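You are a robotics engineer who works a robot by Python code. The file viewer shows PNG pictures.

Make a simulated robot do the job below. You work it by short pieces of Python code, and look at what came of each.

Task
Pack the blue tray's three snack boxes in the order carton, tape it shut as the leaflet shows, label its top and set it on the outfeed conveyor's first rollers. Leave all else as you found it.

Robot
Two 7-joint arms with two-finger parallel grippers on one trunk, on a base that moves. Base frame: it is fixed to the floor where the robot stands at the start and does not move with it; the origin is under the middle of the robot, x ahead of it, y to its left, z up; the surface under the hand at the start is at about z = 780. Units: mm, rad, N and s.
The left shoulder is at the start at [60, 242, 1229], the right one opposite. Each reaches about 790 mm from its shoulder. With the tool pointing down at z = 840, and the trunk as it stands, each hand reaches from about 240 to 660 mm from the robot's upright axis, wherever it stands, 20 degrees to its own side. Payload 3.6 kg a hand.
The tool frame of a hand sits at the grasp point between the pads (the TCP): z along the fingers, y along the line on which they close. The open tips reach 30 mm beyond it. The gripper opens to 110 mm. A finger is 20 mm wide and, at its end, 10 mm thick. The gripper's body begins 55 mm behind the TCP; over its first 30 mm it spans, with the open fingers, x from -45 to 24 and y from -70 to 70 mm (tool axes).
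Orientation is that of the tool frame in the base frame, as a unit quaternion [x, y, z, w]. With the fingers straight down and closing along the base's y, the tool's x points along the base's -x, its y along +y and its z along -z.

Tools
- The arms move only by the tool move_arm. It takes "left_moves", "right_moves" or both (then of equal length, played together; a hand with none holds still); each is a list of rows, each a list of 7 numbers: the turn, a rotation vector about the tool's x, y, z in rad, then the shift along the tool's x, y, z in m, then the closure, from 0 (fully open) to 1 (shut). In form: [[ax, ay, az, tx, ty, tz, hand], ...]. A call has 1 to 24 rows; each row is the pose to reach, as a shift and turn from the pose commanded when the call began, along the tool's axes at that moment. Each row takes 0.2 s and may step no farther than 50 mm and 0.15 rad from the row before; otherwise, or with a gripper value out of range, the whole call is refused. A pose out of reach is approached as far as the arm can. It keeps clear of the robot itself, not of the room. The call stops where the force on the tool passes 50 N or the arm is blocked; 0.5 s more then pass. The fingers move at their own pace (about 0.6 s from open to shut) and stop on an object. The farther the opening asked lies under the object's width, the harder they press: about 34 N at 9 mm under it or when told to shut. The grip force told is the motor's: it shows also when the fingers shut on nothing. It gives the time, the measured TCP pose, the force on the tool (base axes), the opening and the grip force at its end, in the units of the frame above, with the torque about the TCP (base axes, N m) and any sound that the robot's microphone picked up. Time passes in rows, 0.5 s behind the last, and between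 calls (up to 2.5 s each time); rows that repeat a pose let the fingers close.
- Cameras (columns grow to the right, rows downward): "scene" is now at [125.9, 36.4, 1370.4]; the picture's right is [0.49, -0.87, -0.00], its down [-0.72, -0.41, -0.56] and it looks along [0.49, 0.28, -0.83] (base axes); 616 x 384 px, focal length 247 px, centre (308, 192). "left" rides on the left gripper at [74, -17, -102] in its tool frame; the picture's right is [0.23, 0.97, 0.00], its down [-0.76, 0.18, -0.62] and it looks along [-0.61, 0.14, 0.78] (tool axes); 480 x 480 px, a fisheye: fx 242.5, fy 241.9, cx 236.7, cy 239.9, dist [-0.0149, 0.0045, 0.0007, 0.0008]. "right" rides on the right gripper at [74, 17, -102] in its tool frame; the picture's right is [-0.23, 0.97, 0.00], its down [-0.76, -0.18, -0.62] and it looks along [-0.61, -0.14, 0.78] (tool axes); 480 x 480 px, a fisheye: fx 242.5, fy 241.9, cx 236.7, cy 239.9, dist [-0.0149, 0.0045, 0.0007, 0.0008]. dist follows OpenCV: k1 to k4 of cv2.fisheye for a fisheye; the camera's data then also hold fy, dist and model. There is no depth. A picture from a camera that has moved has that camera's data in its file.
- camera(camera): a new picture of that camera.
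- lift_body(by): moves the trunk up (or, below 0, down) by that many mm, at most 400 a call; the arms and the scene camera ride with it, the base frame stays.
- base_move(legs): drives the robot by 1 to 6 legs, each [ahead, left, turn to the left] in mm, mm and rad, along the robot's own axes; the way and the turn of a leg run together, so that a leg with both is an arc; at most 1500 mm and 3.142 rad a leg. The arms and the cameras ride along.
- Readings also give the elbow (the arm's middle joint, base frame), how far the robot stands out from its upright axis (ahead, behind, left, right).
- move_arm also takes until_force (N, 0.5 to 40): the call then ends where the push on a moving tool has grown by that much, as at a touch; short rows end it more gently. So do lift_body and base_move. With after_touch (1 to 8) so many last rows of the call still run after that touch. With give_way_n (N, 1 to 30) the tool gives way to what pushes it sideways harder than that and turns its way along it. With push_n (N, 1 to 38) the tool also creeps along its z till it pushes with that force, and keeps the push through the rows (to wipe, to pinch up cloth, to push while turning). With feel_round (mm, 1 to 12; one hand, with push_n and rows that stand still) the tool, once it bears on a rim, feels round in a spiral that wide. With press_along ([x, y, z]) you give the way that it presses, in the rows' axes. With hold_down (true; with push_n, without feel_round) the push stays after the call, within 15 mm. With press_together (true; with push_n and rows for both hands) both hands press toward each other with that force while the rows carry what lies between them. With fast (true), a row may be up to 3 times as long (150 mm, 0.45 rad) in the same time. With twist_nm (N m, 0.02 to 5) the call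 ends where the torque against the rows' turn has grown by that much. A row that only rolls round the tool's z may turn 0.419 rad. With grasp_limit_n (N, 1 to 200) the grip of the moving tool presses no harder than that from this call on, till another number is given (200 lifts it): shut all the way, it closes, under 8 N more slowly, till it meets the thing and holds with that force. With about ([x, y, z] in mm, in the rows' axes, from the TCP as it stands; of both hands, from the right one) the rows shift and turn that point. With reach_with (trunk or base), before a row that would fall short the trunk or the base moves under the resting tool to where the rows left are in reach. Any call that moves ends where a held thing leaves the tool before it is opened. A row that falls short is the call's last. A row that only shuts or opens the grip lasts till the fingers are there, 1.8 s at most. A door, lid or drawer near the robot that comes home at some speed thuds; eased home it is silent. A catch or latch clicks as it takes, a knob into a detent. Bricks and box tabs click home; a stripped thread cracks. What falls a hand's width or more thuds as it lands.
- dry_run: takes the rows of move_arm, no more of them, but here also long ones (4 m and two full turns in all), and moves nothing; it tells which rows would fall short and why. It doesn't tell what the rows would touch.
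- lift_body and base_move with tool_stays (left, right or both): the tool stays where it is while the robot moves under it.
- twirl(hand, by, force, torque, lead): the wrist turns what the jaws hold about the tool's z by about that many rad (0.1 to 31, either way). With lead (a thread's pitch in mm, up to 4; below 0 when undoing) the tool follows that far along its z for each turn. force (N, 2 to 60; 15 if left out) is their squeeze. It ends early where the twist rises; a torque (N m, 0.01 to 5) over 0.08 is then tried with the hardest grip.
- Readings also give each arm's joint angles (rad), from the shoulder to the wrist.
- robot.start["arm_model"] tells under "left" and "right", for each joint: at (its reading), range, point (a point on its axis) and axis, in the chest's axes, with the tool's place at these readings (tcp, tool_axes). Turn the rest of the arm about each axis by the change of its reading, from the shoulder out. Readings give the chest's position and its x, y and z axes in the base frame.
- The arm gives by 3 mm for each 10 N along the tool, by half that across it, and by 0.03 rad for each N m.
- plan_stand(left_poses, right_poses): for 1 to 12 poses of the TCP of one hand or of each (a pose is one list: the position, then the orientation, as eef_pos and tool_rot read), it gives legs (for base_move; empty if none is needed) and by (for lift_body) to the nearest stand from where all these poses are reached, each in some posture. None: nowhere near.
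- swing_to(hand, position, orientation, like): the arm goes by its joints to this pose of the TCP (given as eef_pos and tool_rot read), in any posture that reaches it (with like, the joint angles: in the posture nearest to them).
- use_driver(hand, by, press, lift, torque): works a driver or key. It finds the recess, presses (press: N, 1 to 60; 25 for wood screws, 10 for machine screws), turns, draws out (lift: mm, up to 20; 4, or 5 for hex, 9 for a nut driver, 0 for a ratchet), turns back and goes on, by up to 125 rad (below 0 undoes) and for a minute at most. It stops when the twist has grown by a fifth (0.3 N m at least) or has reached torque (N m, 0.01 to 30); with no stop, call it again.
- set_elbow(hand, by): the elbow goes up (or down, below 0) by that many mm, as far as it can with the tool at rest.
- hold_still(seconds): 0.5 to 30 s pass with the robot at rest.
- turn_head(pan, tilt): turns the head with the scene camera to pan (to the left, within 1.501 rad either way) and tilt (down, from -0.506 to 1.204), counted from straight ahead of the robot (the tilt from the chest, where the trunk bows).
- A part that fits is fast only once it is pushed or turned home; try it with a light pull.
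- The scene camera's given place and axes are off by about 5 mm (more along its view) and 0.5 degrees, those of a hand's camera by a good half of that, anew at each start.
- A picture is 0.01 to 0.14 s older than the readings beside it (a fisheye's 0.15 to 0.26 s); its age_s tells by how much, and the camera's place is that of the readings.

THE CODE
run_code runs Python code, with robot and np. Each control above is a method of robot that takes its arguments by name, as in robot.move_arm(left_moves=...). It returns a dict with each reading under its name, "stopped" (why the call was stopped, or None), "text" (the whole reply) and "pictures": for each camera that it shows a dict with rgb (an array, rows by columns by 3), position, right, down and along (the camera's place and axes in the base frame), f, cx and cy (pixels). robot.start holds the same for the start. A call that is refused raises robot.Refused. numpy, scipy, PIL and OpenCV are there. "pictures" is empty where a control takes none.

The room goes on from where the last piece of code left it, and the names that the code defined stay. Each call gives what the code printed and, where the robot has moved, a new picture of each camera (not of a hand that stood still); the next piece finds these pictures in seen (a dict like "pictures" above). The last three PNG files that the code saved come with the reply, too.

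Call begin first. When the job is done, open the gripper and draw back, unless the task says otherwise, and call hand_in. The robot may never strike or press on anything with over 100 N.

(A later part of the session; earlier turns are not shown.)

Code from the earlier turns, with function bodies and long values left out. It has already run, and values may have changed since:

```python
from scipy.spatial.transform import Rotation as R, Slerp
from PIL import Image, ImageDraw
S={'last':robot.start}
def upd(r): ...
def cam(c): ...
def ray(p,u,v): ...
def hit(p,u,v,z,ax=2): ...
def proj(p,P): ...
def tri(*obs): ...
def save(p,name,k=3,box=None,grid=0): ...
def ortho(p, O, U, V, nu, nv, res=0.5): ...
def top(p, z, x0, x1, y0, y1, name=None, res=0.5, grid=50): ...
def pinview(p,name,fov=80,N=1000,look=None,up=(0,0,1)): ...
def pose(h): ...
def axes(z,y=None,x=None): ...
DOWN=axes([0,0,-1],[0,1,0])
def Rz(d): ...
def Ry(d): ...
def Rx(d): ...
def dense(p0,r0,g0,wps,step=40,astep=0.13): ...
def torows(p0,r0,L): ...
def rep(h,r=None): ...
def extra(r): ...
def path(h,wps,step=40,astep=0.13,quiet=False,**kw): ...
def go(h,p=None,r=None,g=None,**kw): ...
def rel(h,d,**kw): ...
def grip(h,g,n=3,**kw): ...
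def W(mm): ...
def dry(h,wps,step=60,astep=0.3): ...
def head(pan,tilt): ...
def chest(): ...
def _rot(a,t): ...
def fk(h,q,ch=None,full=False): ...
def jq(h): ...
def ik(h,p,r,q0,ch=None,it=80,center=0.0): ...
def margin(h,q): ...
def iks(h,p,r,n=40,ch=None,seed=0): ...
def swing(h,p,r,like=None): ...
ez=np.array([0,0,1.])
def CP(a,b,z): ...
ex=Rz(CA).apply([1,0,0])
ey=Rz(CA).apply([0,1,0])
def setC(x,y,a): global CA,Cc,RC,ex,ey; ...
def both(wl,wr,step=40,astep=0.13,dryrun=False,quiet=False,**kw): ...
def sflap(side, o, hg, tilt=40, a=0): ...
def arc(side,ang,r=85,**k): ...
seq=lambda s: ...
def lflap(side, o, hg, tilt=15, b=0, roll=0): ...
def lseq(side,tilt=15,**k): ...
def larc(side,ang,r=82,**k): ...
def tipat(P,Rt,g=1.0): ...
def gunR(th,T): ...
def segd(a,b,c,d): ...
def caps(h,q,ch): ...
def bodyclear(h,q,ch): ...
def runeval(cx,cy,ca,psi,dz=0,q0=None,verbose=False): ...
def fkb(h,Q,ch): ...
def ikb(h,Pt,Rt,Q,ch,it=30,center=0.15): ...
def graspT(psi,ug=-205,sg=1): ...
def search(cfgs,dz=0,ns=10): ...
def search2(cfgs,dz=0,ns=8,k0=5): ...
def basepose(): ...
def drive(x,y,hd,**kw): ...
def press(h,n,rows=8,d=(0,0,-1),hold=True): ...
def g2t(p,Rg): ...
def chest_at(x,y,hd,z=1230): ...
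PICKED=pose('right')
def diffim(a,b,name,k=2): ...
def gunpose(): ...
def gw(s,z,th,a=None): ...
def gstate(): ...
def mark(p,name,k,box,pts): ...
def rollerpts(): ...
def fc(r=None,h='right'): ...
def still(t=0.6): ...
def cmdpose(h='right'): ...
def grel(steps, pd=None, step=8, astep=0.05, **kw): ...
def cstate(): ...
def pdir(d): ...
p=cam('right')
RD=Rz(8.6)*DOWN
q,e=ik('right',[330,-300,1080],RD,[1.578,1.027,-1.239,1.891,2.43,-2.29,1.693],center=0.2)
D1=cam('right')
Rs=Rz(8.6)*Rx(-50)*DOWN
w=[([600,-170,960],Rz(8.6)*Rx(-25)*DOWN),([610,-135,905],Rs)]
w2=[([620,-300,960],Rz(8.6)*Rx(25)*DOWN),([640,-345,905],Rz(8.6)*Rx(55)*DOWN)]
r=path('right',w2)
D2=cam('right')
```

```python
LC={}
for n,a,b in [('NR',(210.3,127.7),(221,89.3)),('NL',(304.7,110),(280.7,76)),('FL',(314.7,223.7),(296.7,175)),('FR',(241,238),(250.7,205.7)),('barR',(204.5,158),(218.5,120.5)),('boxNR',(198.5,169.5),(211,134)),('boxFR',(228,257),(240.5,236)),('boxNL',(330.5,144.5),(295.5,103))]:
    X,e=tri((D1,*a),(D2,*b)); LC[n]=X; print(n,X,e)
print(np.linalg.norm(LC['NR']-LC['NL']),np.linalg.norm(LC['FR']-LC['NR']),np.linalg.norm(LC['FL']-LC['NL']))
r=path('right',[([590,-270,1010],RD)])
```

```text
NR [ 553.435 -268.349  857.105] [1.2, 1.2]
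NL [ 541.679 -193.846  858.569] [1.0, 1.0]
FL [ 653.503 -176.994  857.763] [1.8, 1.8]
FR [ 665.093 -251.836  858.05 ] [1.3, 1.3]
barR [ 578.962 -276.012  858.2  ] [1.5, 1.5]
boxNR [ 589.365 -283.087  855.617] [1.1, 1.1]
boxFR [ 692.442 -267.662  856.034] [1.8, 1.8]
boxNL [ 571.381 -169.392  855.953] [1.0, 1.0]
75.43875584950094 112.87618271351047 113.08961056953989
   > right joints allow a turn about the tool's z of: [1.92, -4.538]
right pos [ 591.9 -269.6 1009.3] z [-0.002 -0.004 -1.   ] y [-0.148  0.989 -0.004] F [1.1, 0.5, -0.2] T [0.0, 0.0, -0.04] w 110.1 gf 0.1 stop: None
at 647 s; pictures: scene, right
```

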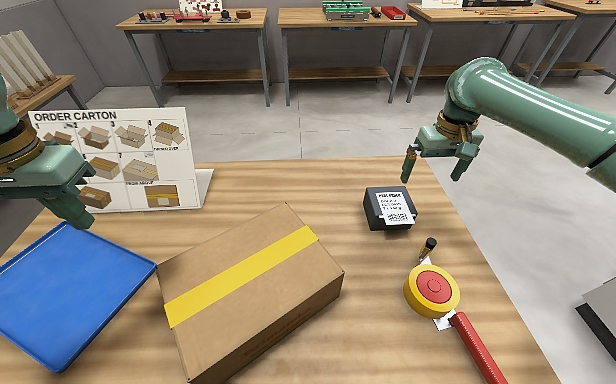

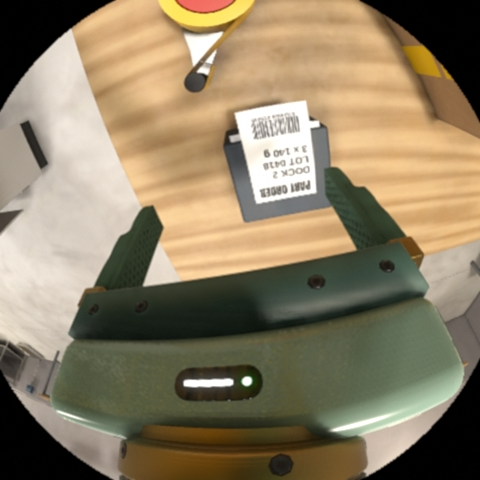

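```python
lu=Rz(8.5).apply([1,0,0]); lv=Rz(8.5).apply([0,1,0]); LNR=np.array([553.4,-268.3,858.])
tipL=LNR+9*lu+16*lv
for sx in (-1,1):
    RP=axes(lv,x=sx*lu); PP=tipL-30*lv
    a=np.radians(12); zpl=ex*np.cos(a)-ez*np.sin(a); RPl=axes(zpl,x=-sx*ey); Ppl=CP(-83,47,925)-30*zpl
    for b in [(-10,-130,30),(-10,-100,40),(0,-130,20)]:
        ch=chest_at(*b)
        s=[q for q in iks('right',PP,RP,n=20,ch=ch) if q[1]>0.1][:3]
        for q in s: print(sx,b,q,round(margin('right',q),2),fk('right',q,ch,True)[2][3].round())
    for b in [(-150,-50,30),(-200,0,20),(-200,100,0)]:
        ch=chest_at(*b)
        s=[q for q in iks('right',Ppl,RPl,n=20,ch=ch) if q[1]>0.0][:2]
        for q in s: print('   place',sx,b,q,round(margin('right',q),2),round(bodyclear('right',q,ch)))
```

```text
-1 (-10, -130, 30) [ 0.733  0.942 -1.446  0.627 -2.269 -2.006 -0.152] 0.59 [ 388. -451. 1062.]
-1 (-10, -130, 30) [ 0.917  0.928 -1.95   0.627 -1.89  -2.071 -0.226] 0.59 [ 404. -440. 1076.]
-1 (-10, -130, 30) [ 0.42   0.576  0.323  0.627  2.786 -2.388  0.492] 0.08 [ 342. -411.  992.]
-1 (-10, -100, 40) [ 0.328  1.09  -1.087  0.623 -2.152 -2.177 -0.113] 0.59 [ 400. -418. 1068.]
-1 (-10, -100, 40) [ 0.151  1.005 -0.533  0.623 -0.904  2.169  1.642] 0.59 [ 381. -421. 1049.]
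-1 (-10, -100, 40) [ 0.618  1.108 -1.781  0.623 -1.686 -2.276 -0.184] 0.59 [ 420. -403. 1081.]
-1 (0, -130, 20) [ 1.002  0.659 -2.011  0.399 -1.888 -2.142 -0.078] 0.36 [ 382. -430. 1053.]
-1 (0, -130, 20) [ 0.918  0.675 -1.608  0.398 -2.25  -2.105 -0.029] 0.36 [ 375. -434. 1046.]
-1 (0, -130, 20) [ 0.697  0.46   0.174  0.398  2.629 -2.411  0.423] 0.23 [ 355. -410. 1013.]
   place -1 (-150, -50, 30) [ 0.794  0.665 -1.675  2.18  -0.243 -1.686 -2.567] 0.33 71
   place -1 (-150, -50, 30) [ 0.597  0.664 -1.459  2.18   1.891  1.534 -0.507] 0.33 71
   place -1 (-200, 0, 20) [ 1.022  0.701 -1.807  2.095 -0.28  -1.389 -2.548] 0.42 123
   place -1 (-200, 0, 20) [ 0.01   0.318 -0.583  2.095 -0.244 -0.655  2.356] 0.42 101
   place -1 (-200, 100, 0) [ 0.35   0.525 -0.913  1.997 -0.063 -0.513  2.418] 0.52 146
   place -1 (-200, 100, 0) [ 0.775  0.674 -1.435  1.998  2.34   0.715 -0.286] 0.52 151
1 (-10, -130, 30) [ 0.399  0.68  -0.007  0.628 -1.715  2.212 -1.248] 0.59 [ 345. -431. 1004.]
1 (-10, -130, 30) [ 0.446  0.814 -0.488  0.628 -1.196  2.058 -1.272] 0.59 [ 357. -449. 1025.]
1 (-10, -130, 30) [ 0.837  0.941 -1.727  0.628 -0.282  2.035 -1.56 ] 0.59 [ 397. -446. 1070.]
1 (-10, -100, 40) [ 0.093  0.918 -0.183  0.624 -1.214  2.215 -1.429] 0.59 [ 368. -418. 1034.]
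1 (-10, -100, 40) [ 0.502  1.112 -1.508  0.624 -0.319  2.226 -1.754] 0.59 [ 412. -410. 1077.]
1 (-10, -100, 40) [ 0.091  0.812  0.163  0.624 -1.603  2.322 -1.401] 0.54 [ 358. -407. 1016.]
1 (0, -130, 20) [ 0.705  0.557 -0.339  0.4   -1.734  2.238 -1.336] 0.37 [ 357. -425. 1020.]
1 (0, -130, 20) [ 0.963  0.67  -1.819  0.399 -0.379  2.119 -1.515] 0.36 [ 379. -432. 1050.]
1 (0, -130, 20) [ 0.757  0.624 -0.779  0.399 -1.28   2.146 -1.345] 0.36 [ 362. -432. 1029.]
   place 1 (-150, -50, 30) [ 0.111  0.498 -0.918  2.18  -0.556 -1.102 -0.111] 0.33 71
   place 1 (-150, -50, 30) [ 0.973  0.636 -1.872  2.18  -0.125 -1.826  0.754] 0.33 71
   place 1 (-200, 0, 20) [ 1.161  0.666 -1.969  2.095 -0.22  -1.484  0.73 ] 0.42 124
   place 1 (-200, 0, 20) [-0.06   0.202 -0.478  2.095 -0.104 -0.601 -1.064] 0.42 82
   place 1 (-200, 100, 0) [ 0.093  0.257 -0.552  1.998  0.521 -0.56  -1.588] 0.52 110
   place 1 (-200, 100, 0) [ 0.718  0.666 -1.367  1.998 -0.411 -0.683  0.004] 0.52 151
at 647 s; pictures: none, as the robot has not moved
```

```python
r=go('right',[480,-330,1090],RD)
r=drive(-15,-120,30)
r=upd(robot.lift_body(by=-70)); extra(r); print(S['last']['chest position'],S['last']['chest axes'],S['last']['stands out'],pose('left')[0],pose('right')[0])
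RP=axes(lv,x=-lu); PP=tipL-30*lv; pre=PP-45*lv+[0,0,150]
q1,e=ik('right',PP,RP,[0.151,1.005,-0.533,0.9,-0.904,2.169,1.642],center=0.1); print(q1,e,fk('right',q1,full=True)[2][3])
q,e=ik('right',pre,RP,q1,center=0.1); print(q,e,fk('right',q,full=True)[2][3]); print(jq('right'))
q1,e=ik('right',PP,RP,[0.733,0.942,-1.446,0.9,-2.269,-2.006,-0.152],center=0.1); print(q1,e,fk('right',q1,full=True)[2][3])
qb,e=ik('right',pre,RP,q1,center=0.1); print(qb,e)
```

```text
> right joints allow a turn about the tool's z of: [1.571, -4.887]
right pos [ 480.6 -327.7 1090.8] z [ 0.  0. -1.] y [-0.148  0.989  0.   ] F [-0.4, -0.7, 0.5] T [0.01, -0.02, 0.0] w 110.1 gf 0.1 stop: None
base [ -16.5   -120.4      0.525] None
[35.7, -87.7, 1158.4] [[0.8546, 0.4894, -0.1738], [-0.497, 0.8678, 0.0], [0.1508, 0.0863, 0.9848]] [487.0, 286.0, 601.0, 596.0] [ 159.1  359.5 1029. ] [ 533.3 -207.  1020.5]
[ 0.307  1.111 -0.524  1.076 -0.775  1.787  2.061] 0.0026086868309191493 [ 347.492 -502.64  1008.338]
[-0.049  1.624 -0.362  1.355 -0.312  1.799  2.021] 2.8980591722183083e-06 [ 351.96  -545.044 1155.193]
[ 1.728  1.237 -1.363  2.     2.405 -2.173  1.525]
[ 0.919  1.25  -1.569  1.076 -2.311 -1.797 -0.25 ] 0.0009366542591334629 [ 389.287 -494.592 1062.534]
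[ 1.146  1.588 -1.491  1.355 -2.404 -1.784  0.049] 9.947228604989926e-05
at 654 s; pictures: scene, right, left
```

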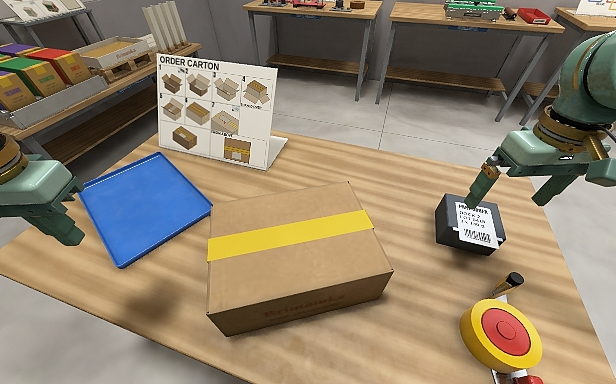

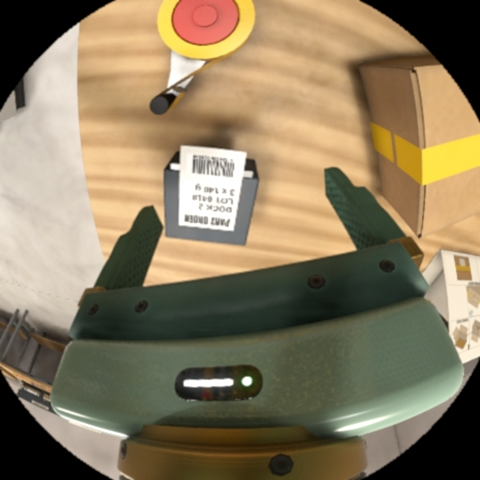

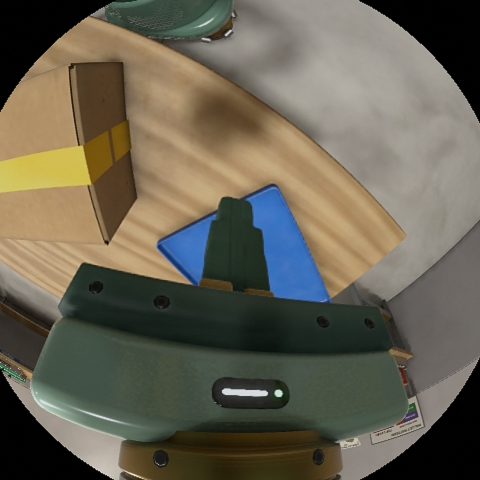

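```python
r=go('right',[540,-300,1110],None,W(24))
pre=PP-45*lv+[0,0,230]
q,e=ik('right',pre,RP,q,center=0.1); print(q,e)
r=swing('right',pre,RP,q)
dry('right',[(PP-45*lv,RP),(PP,RP),(PP-40*lu+[0,0,20],RP)])
r=go('right',PP-45*lv+[0,0,40],RP,step=25)
r=go('right',PP-45*lv,RP,step=8,until_force=4)
E1=cam('right'); save(E1,'a.png',4,(120,100,380,300),grid=20)
print(S['last']['right_elbow'],jq('right'))
```

```text
> right joints allow a turn about the tool's z of: [1.571, -4.538]
right pos [ 541.6 -299.1 1109.7] z [-0.006  0.    -1.   ] y [-0.499  0.867  0.003] F [0.1, 1.0, 0.5] T [0.01, 0.02, 0.0] w 23.5 gf 0.0 stop: None
[-0.003  1.933 -0.553  1.455 -0.069  1.91   1.896] 0.0003544910603283406
Traceback (most recent call last):
  File "code82", line 5, in <module>
    r=swing('right',pre,RP,q)
  File "code11", line 7, in swing
    res=upd(robot.swing_to(hand=h,position=[float(x) for x in p],orientation=[float(x) for x in r.as_quat()],**kw)); extra(res); rep(h,res); print(jq(h)); return res
            ~~~~~~~~~~~~~~^^^^^^^^^^^^^^^^^^^^^^^^^^^^^^^^^^^^^^^^^^^^^^^^^^^^^^^^^^^^^^^^^^^^^^^^^^^^^^^^^^^^^^^^
Refused: it found no way there; nothing moved
at 658 s; pictures: scene, right
```

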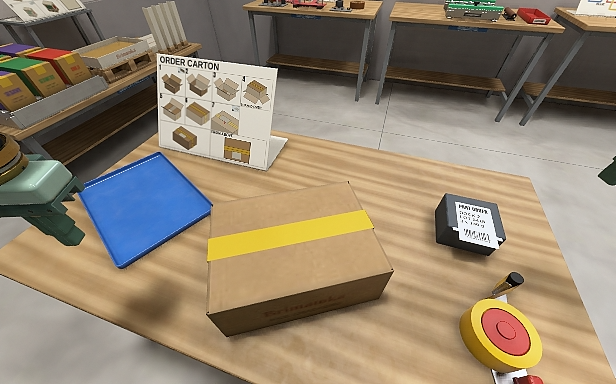

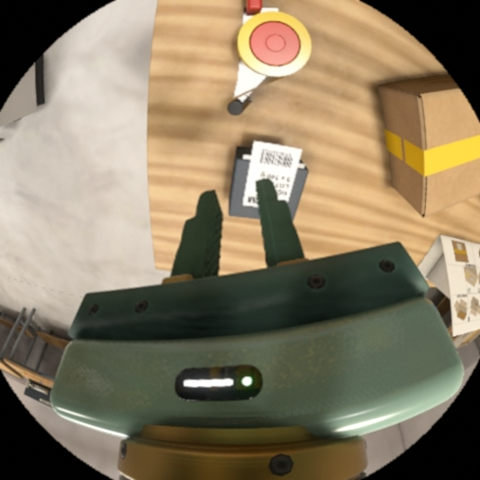

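```python
done=False
for tilt,P in [(60,[540,-330,1100]),(90,[540,-300,1100]),(60,[480,-330,1100]),(90,[480,-280,1060])]:
    Rt=Rz(8.5)*Rx(tilt)*DOWN
    for q0 in ([0.5,1.3,-0.8,1.4,-0.8,1.9,2.1],[1.146,1.588,-1.491,1.355,-2.404,-1.784,0.049]):
        q,e=ik('right',P,Rt,q0,center=0.1); print(tilt,P,q,round(e,1))
        if e>2: continue
        try: swing('right',P,Rt,q); done=True; break
        except robot.Refused as x_: print(x_)
    if done: break
```

```text
60 [540, -330, 1100] [ 0.394  2.131 -0.715  1.681 -0.344  1.524  2.338] 0.0
right pos [ 541.  -329.7 1099.1] z [-0.128  0.858 -0.497] y [-0.073  0.492  0.868] F [-0.2, -0.2, -0.6] T [0.01, 0.02, 0.02] w 23.5 gf 0.1 stop: None
[ 0.391  2.142 -0.721  1.682 -0.33   1.531  2.323]
at 665 s; pictures: scene, right
```

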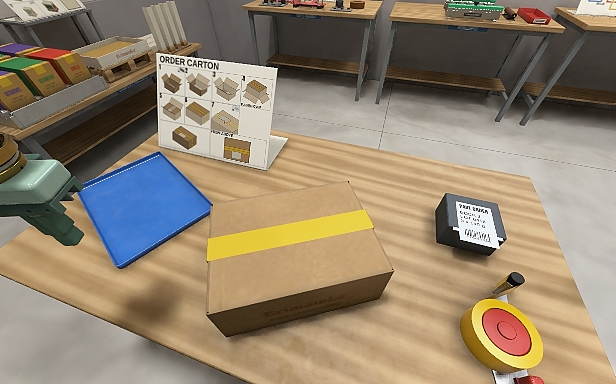

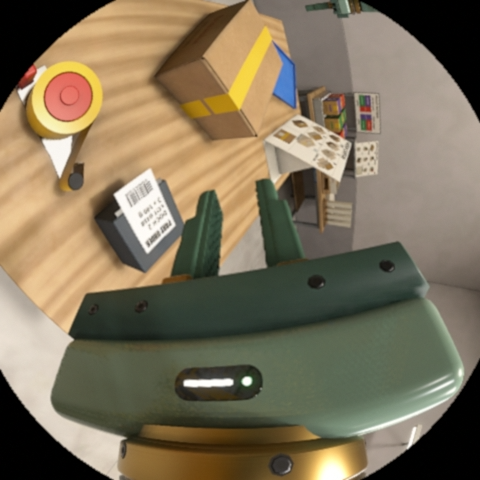

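```python
dry('right',[(PP-45*lv+[0,0,120],RP),(PP-45*lv,RP),(PP,RP),(PP-40*lu+[0,0,20],RP)])
r=go('right',PP-45*lv+[0,0,120],RP,step=25)
r=go('right',PP-45*lv+[0,0,35],RP,step=20)
r=go('right',PP-45*lv,RP,step=8,until_force=4)
E1=cam('right'); save(E1,'a.png',4,(120,100,380,300),grid=20)
print(S['last']['right_elbow'],jq('right'))
p=head(-0.75,0.8); save(p,'b.png',2.5)
```

```text
every row is in reach
   > right joints allow a turn about the tool's z of: [0.873, -5.411]
right pos [ 571.4 -326.1  979.4] z [-0.151  0.989 -0.   ] y [-0.001 -0.     1.   ] F [-0.1, 0.2, -0.1] T [0.0, -0.01, 0.05] w 23.5 gf 0.0 stop: None
   > right joints allow a turn about the tool's z of: [1.047, -5.236]
right pos [ 569.1 -325.5  891.8] z [-0.142  0.99  -0.001] y [0.001 0.002 1.   ] F [-0.4, -0.5, -0.7] T [0.01, -0.01, 0.04] w 23.5 gf 0.0 stop: None
   > right joints allow a turn about the tool's z of: [1.222, -5.061]
right pos [ 569.6 -325.2  859.2] z [-0.151  0.989 -0.002] y [0.004 0.003 1.   ] F [-0.4, 0.5, 0.3] T [-0.02, -0.01, -0.02] w 23.5 gf 0.0 stop: None
[364.3, -502.0, 1029.0] [ 0.463  1.185 -0.817  0.913 -0.716  1.997  1.864]
at 676 s; pictures: scene, right, a.png, b.png
```

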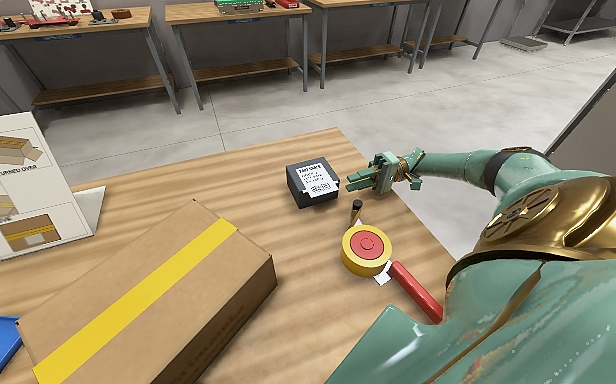

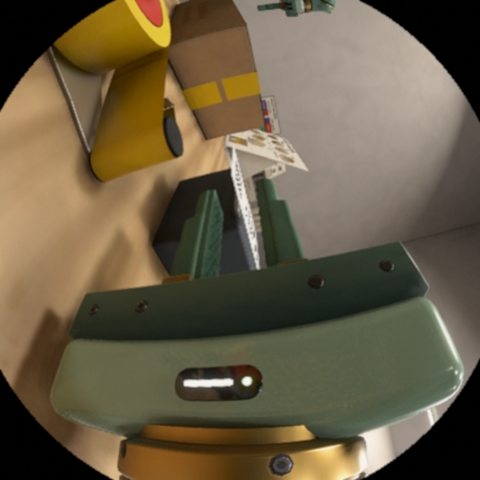

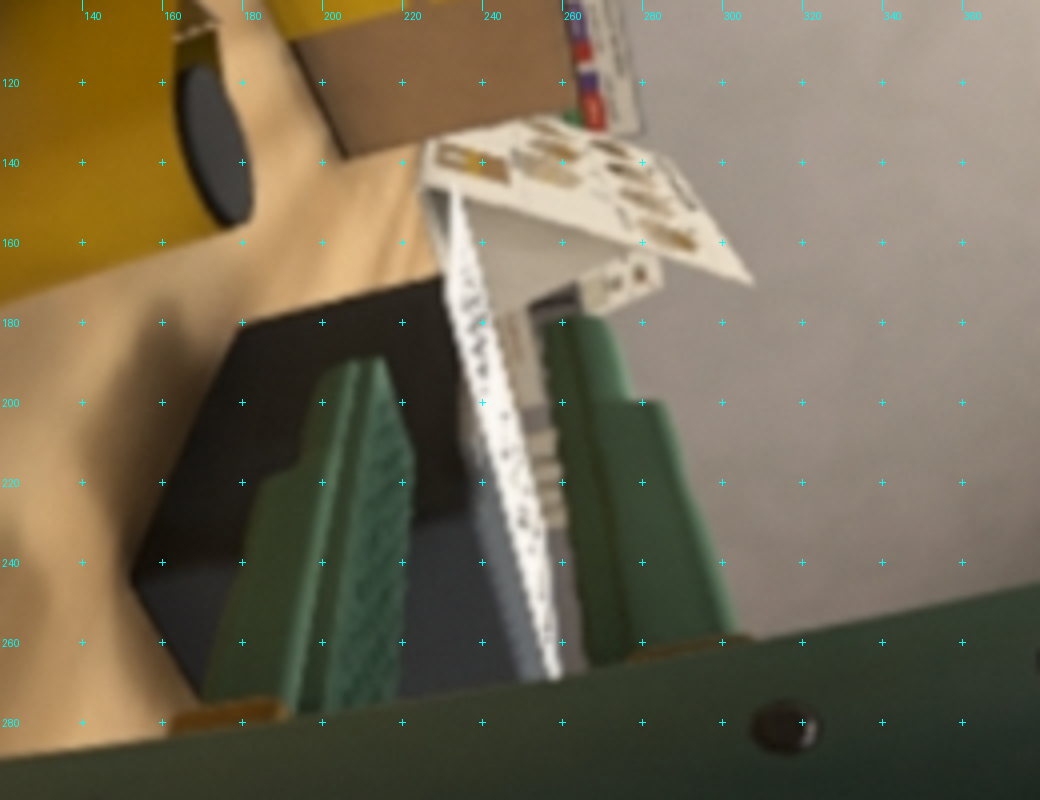

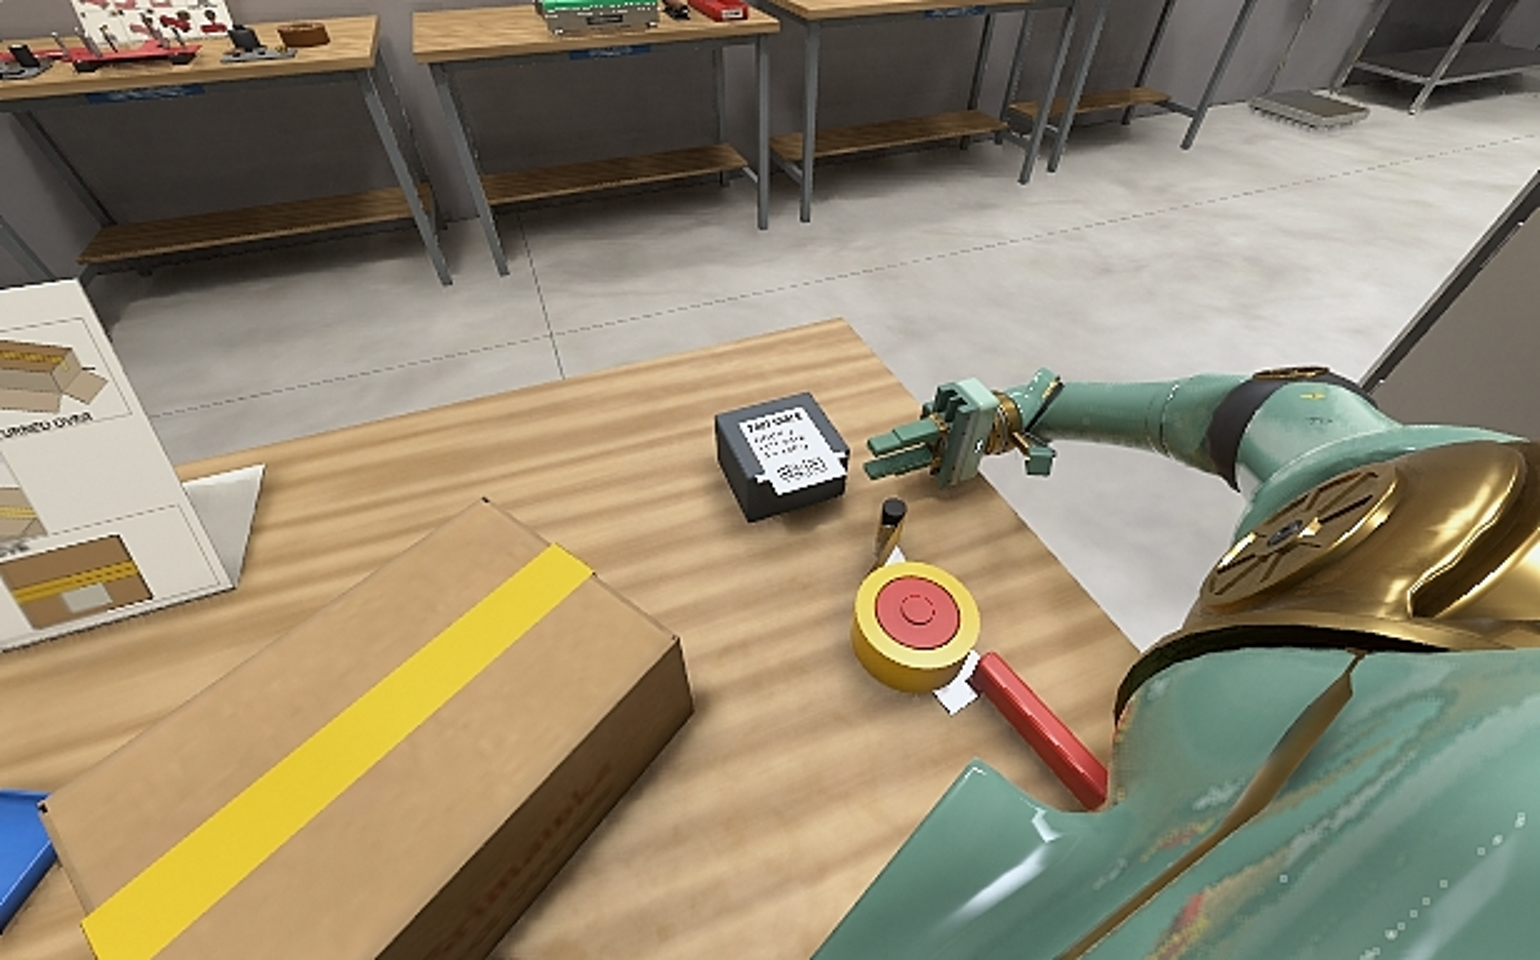

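```python
P,Rr_=pose('right')
for n,t in [('low',(10,-11.75,30)),('up',(10,11.75,30)),('lowfar',(-10,-11.75,30))]: print(n,proj(E1,P+Rr_.apply(t)))
for n in ('NR','NL','FR','barR'): print(n,proj(E1,LC[n]))
print('NR',tri((D1,210.3,127.7),(D2,221,89.3),(E1,231,170)),'NL',tri((D1,304.7,110),(D2,280.7,76),(E1,233.3,146)))
mark(E1,'a.png',8,(190,135,310,275),[P+Rr_.apply(t) for t in [(10,-11.75,30),(10,11.75,30),(-10,-11.75,30)]]+[LC[n] for n in ('NR','NL','FR','barR','boxNR')])
```

```text
low [211.206 190.319]
up [248.57 182.41]
lowfar [219.7   216.549]
NR [228.608 172.92 ]
NL [232.408 143.943]
FR [257.912 278.196]
barR [237.729 208.363]
NR (array([ 552.782, -268.513,  858.728]), [0.8, 1.9, 1.2]) NL (array([ 542.423, -194.197,  858.927]), [1.8, 0.4, 1.5])
at 676 s; pictures: a.png
```

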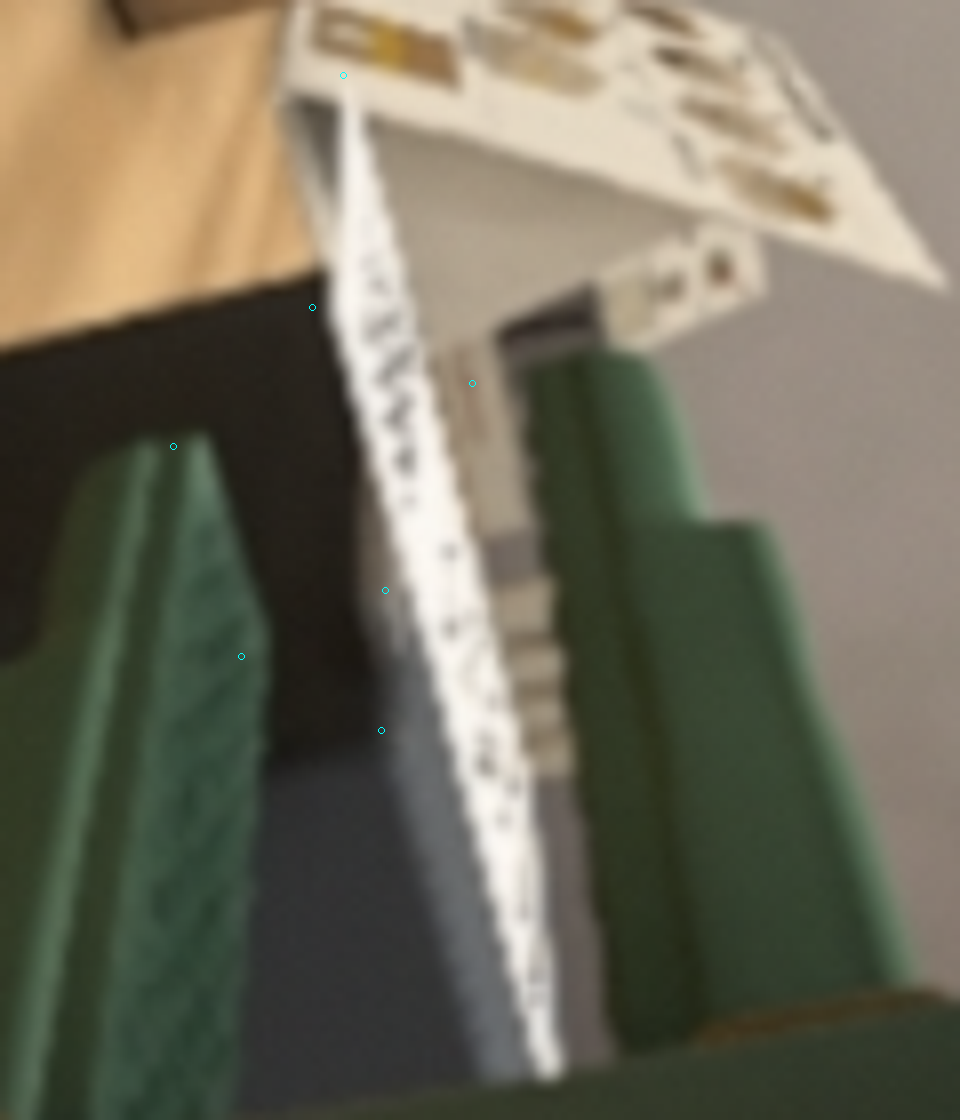

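```python
PP=LNR+8.5*lu+17*lv-30*lv; PP[2]=856
r=go('right',PP-25*lv,RP,step=6,until_force=3)
r=go('right',PP,RP,step=4,until_force=3)
E2=cam('right'); save(E2,'a.png',8,(190,145,310,275),grid=10)
```

```text
> right joints allow a turn about the tool's z of: [1.222, -5.061]
right pos [ 568.4 -305.5  855.5] z [-0.144  0.99   0.006] y [ 0.    -0.006  1.   ] F [0.9, 0.0, 0.4] T [0.05, -0.04, 0.0] w 23.5 gf 0.1 stop: None
   > right joints allow a turn about the tool's z of: [1.047, -5.236]
right pos [ 563.7 -280.5  855.7] z [-0.144  0.99  -0.007] y [-0.006  0.007  1.   ] F [0.8, -0.1, 0.0] T [0.03, -0.01, 0.02] w 23.5 gf 0.0 stop: None
at 682 s; pictures: scene, right, a.png
```

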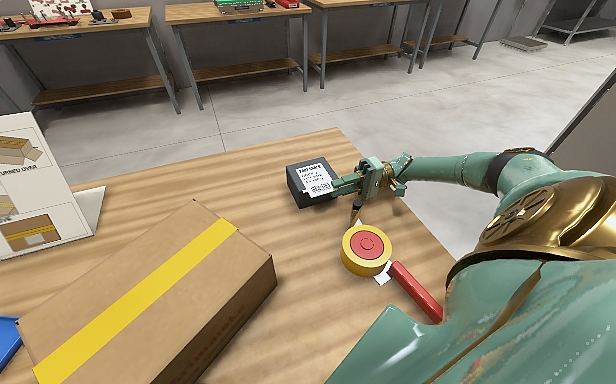

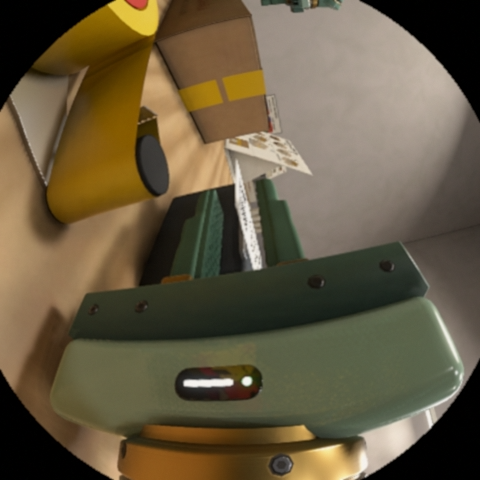

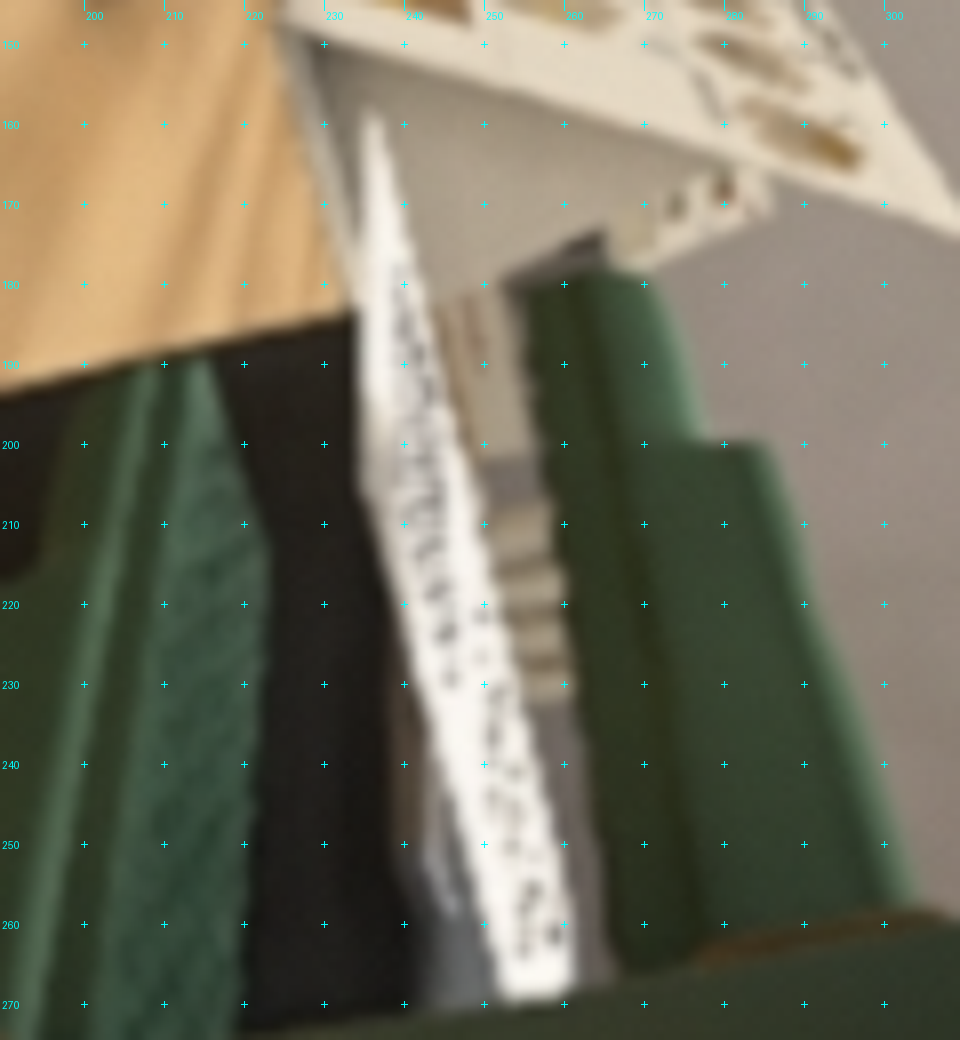

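```python
r=grip('right',1.0,n=6,grasp_limit_n=20)
r=upd(robot.hold_still(seconds=0.6)); rep('right',r)
P,Rr_=pose('right')
r=go('right',P-15*lu+[0,0,3],RP,step=2.5,until_force=6)
r=upd(robot.hold_still(seconds=0.6)); rep('right',r)
p=cam('scene'); c=proj(p,LNR).astype(int); mark(p,'a.png',8,(c[0]-65,c[1]-50,c[0]+55,c[1]+40),[])
```

```text
> right joints allow a turn about the tool's z of: [1.047, -5.236]
right pos [ 565.2 -280.1  854.9] z [-0.148  0.989 -0.006] y [-0.005  0.005  1.   ] F [0.6, 0.0, 2.1] T [0.08, -0.03, -0.01] w 0.8 gf 1.1 stop: None
right pos [ 565.2 -280.1  854.9] z [-0.148  0.989 -0.006] y [-0.005  0.005  1.   ] F [0.6, 0.3, 2.0] T [0.06, 0.02, 0.0] w 0.8 gf 0.7 stop: None
   > right joints allow a turn about the tool's z of: [1.047, -5.236]
right pos [ 549.8 -282.2  859. ] z [-0.148  0.989  0.003] y [ 0.004 -0.003  1.   ] F [-0.3, 0.8, 0.6] T [0.01, 0.03, 0.02] w 0.7 gf 1.3 stop: None
right pos [ 549.8 -282.2  859.1] z [-0.148  0.989  0.003] y [ 0.004 -0.003  1.   ] F [0.1, -0.1, -0.3] T [-0.04, 0.03, 0.02] w 0.7 gf 0.9 stop: None
at 695 s; pictures: scene, right, a.png
```

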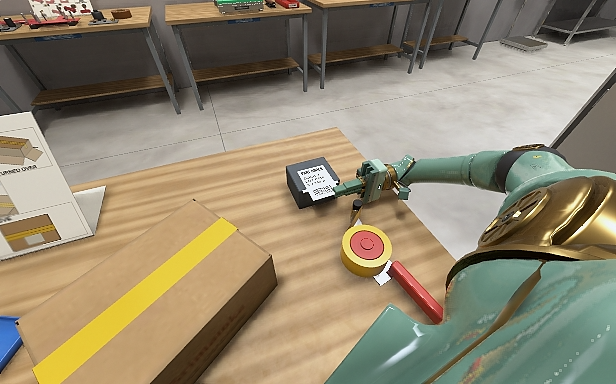

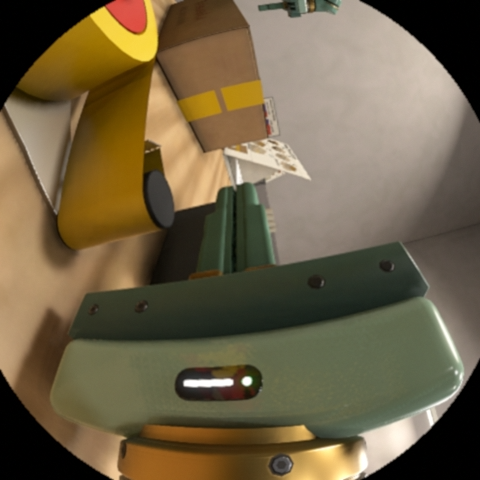

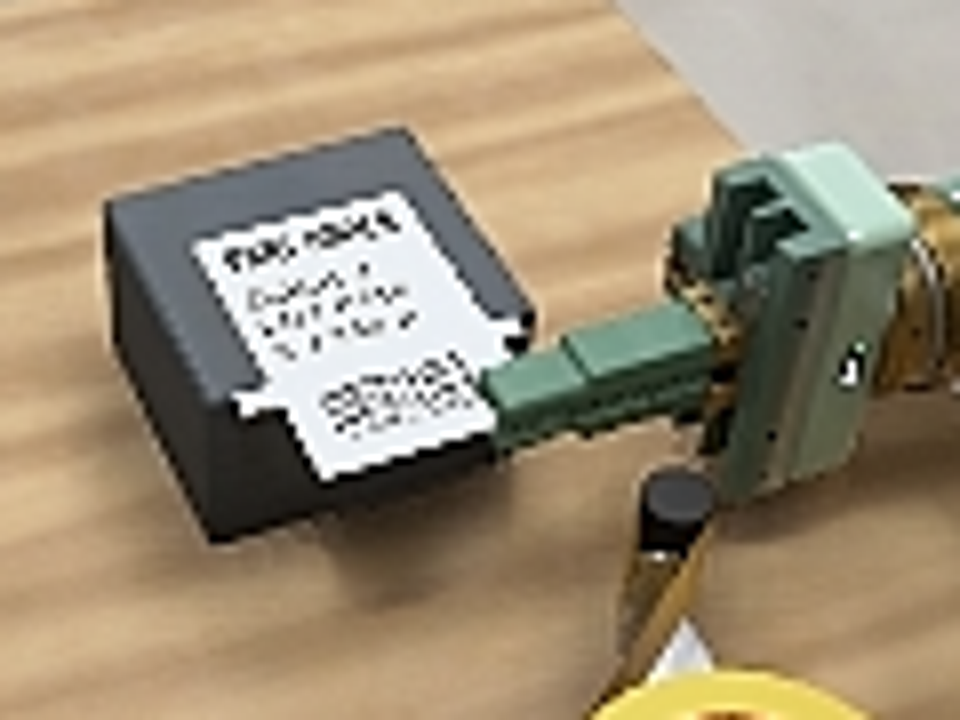

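```python
r=grip('right',1.0,n=4,grasp_limit_n=200)
P,Rr_=pose('right')
r=go('right',P-5*lu+[0,0,30],RP,step=4,until_force=6)
r=go('right',P-10*lu+[0,0,130],RP,step=15)
p=cam('scene'); c=proj(p,pose('right')[0]+40*lv+30*lu).astype(int); mark(p,'a.png',8,(c[0]-65,c[1]-50,c[0]+55,c[1]+60),[])
```

```text
> right joints allow a turn about the tool's z of: [1.047, -5.236]
right pos [ 549.8 -282.2  859.1] z [-0.148  0.989  0.003] y [ 0.004 -0.003  1.   ] F [-0.1, 0.2, -0.7] T [0.02, -0.01, 0.0] w 0.7 gf 1.1 stop: None
   > right joints allow a turn about the tool's z of: [1.047, -5.411]
right pos [ 544.7 -281.7  888.8] z [-0.151  0.989 -0.   ] y [-0.004 -0.     1.   ] F [-0.4, 0.3, -0.3] T [-0.02, 0.0, -0.05] w 0.7 gf 0.6 stop: None
   > right joints allow a turn about the tool's z of: [2.443, -5.061]
right pos [ 539.1 -284.   988.2] z [-0.148  0.989  0.   ] y [0.004 0.    1.   ] F [-0.5, -0.7, 0.3] T [-0.01, 0.03, 0.01] w 0.7 gf 0.8 stop: None
at 703 s; pictures: scene, right, a.png
```

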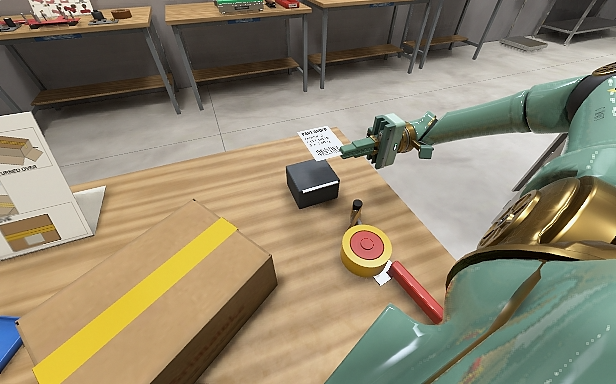

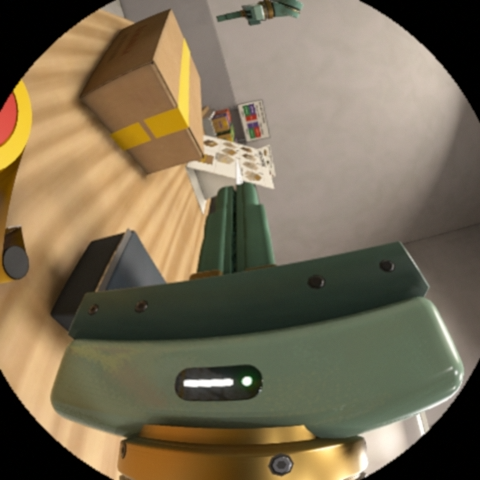

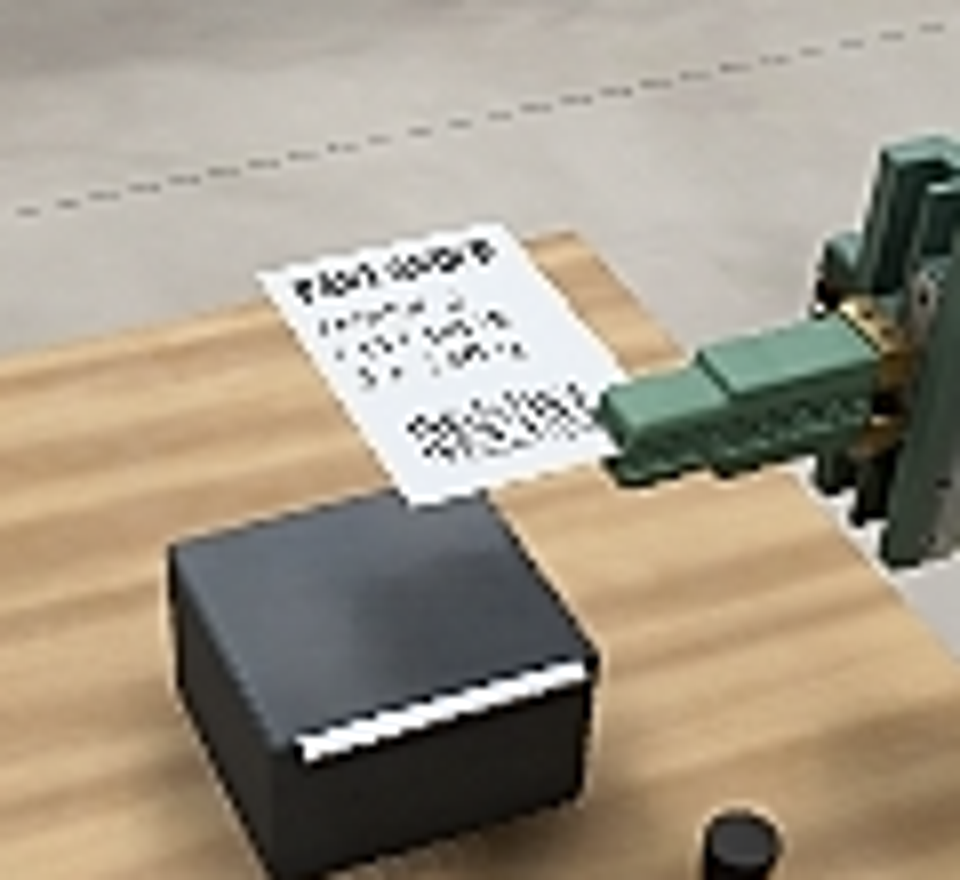

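```python
def B2W(P,Rr=None):
    b=basepose(); Q=R.from_euler('z',b[2]); return np.array([b[0],b[1],0])+Q.apply(P),(None if Rr is None else Q*Rr)
Pw,Rw=B2W([470,-200,1030],Rz(57-98.5)*RP)
dry('right',[(Pw,Rw)])
r=go('right',Pw,Rw,step=14,astep=0.04); print(jq('right'))
r=drive(-185,320,-15); rep('right')
p=head(-0.1,0.85); save(p,'a.png',2.5)
```

```text
every row is in reach
   > right joints allow a turn about the tool's z of: [1.047, -6.283]
right pos [ 492.3  -59.1 1031.1] z [0.061 0.998 0.   ] y [-0.004  0.     1.   ] F [0.2, 0.4, -0.3] T [0.01, 0.03, -0.02] w 0.7 gf 0.5 stop: None
[ 0.6    1.309 -0.735  2.168 -0.017  0.291  2.628]
base [-186.6    328.3     -0.261] None
right pos [ 217.9    7.8 1031.1] z [0.743 0.669 0.   ] y [-0.003  0.003  1.   ] F [0.0, -0.8, 0.2] T [-0.01, 0.03, 0.0] w 0.7 gf 1.0 stop: None
at 716 s; pictures: scene, right, left, a.png
```

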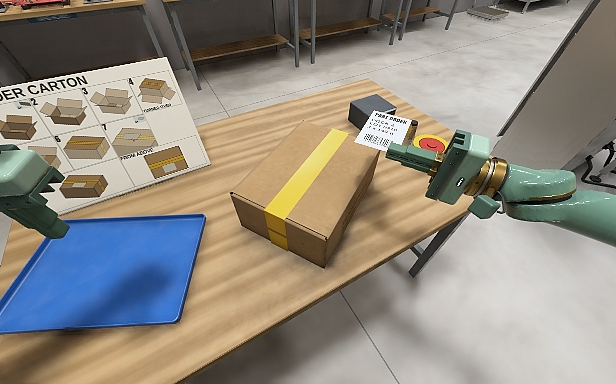

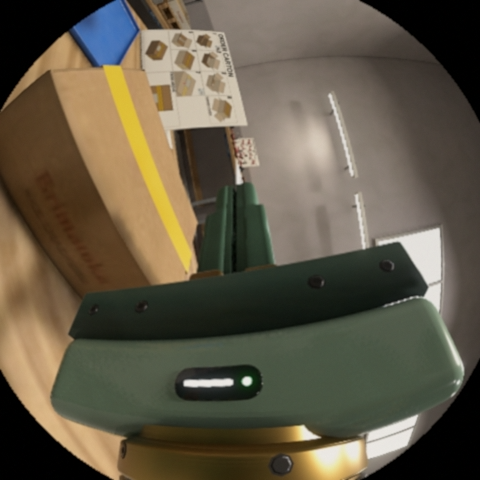

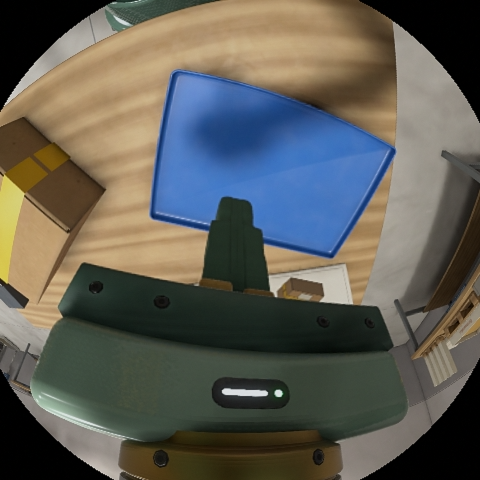

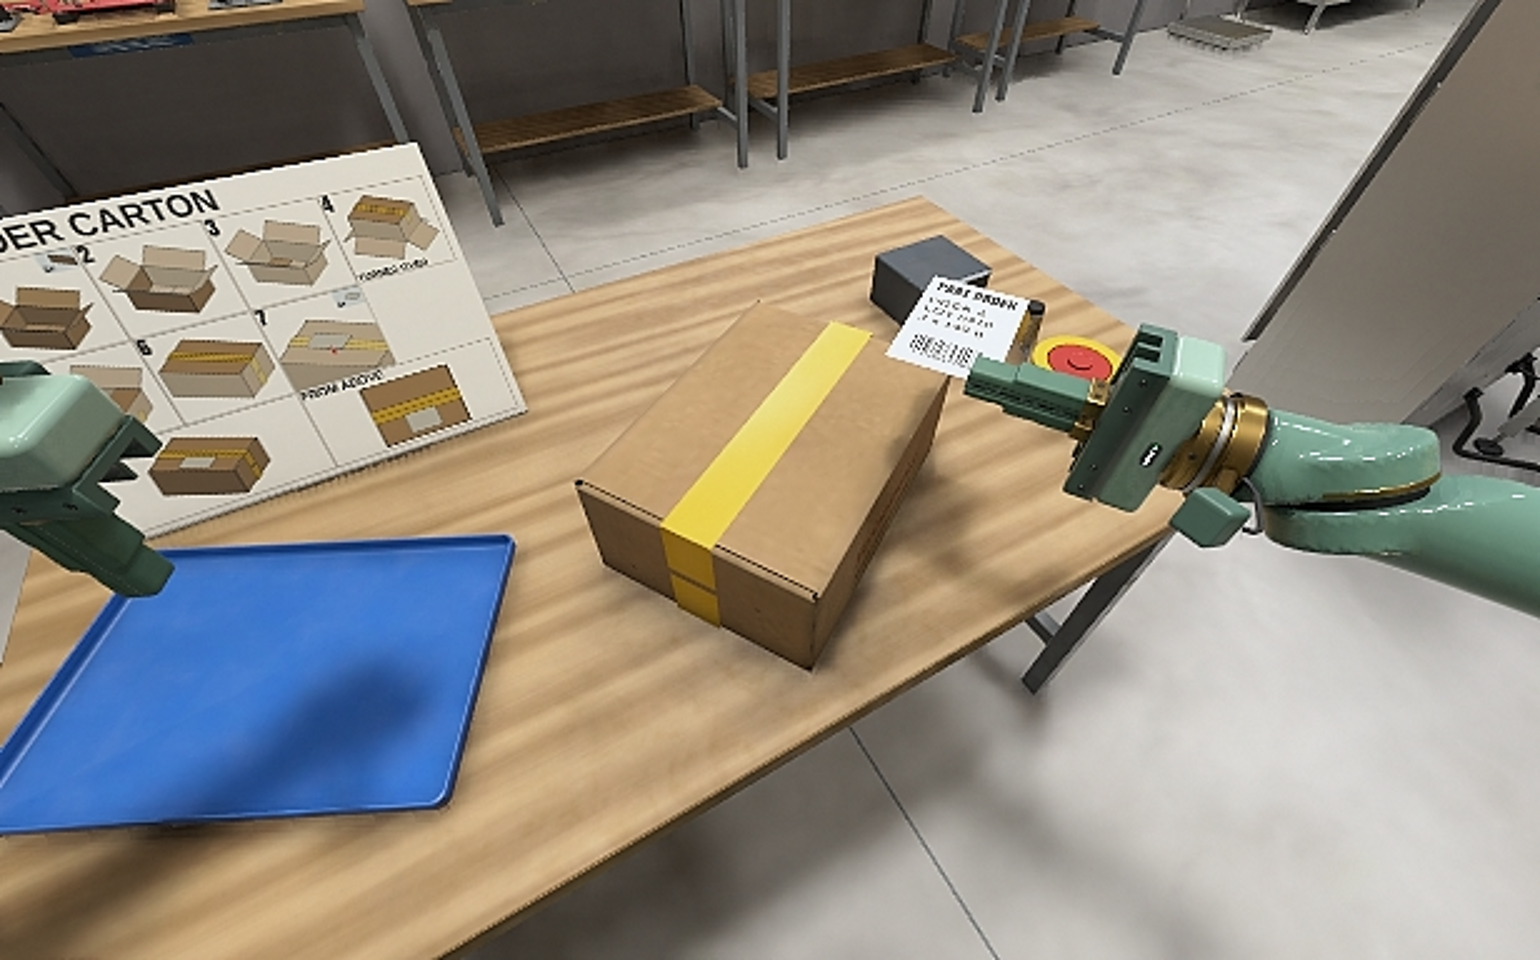

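```python
def ctop(p,z,name,res=0.4,A=170,Bh=220):
    a=ortho(p,CP(A,Bh,z),-ey,-ex,2*Bh,2*A,res); im=Image.fromarray(a); d=ImageDraw.Draw(im)
    for x in range(-150,151,50):
        d.text((2,(A-x)/res-5),str(x),fill=(0,255,255))
        for y in range(-200,201,50):
            X=(Bh-y)/res;Y=(A-x)/res; d.line([X-4,Y,X+4,Y],fill=(0,255,255)); d.line([X,Y-4,X,Y+4],fill=(0,255,255))
    for y in range(-200,201,50): d.text(((Bh-y)/res-8,2),str(y),fill=(0,255,255))
    im.save(name)
ctop(p,909.5,'a.png')
P,Rr_=pose('right')
for n,(u,v) in dict(FL=(934,275.5),FR=(1031,297),NL=(886,356)).items():
    print(n,Rr_.inv().apply(hit(p,u/2.5-0.5,v/2.5-0.5,P[2])-P))
a=np.radians(11); zpl=ex*np.cos(a)-ez*np.sin(a); RPl=axes(zpl,x=ey); Ppl=CP(-86,47,923)-30*zpl
dry('right',[(Ppl+[0,0,60],RPl),(Ppl,RPl),(Ppl-40*zpl,RPl)])
```

```text
FL [-118.895   -0.57    92.433]
FR [-123.239   -0.555   13.912]
NL [ 1.786 -0.031 89.894]
every row is in reach
at 718 s; pictures: scene, a.png
```

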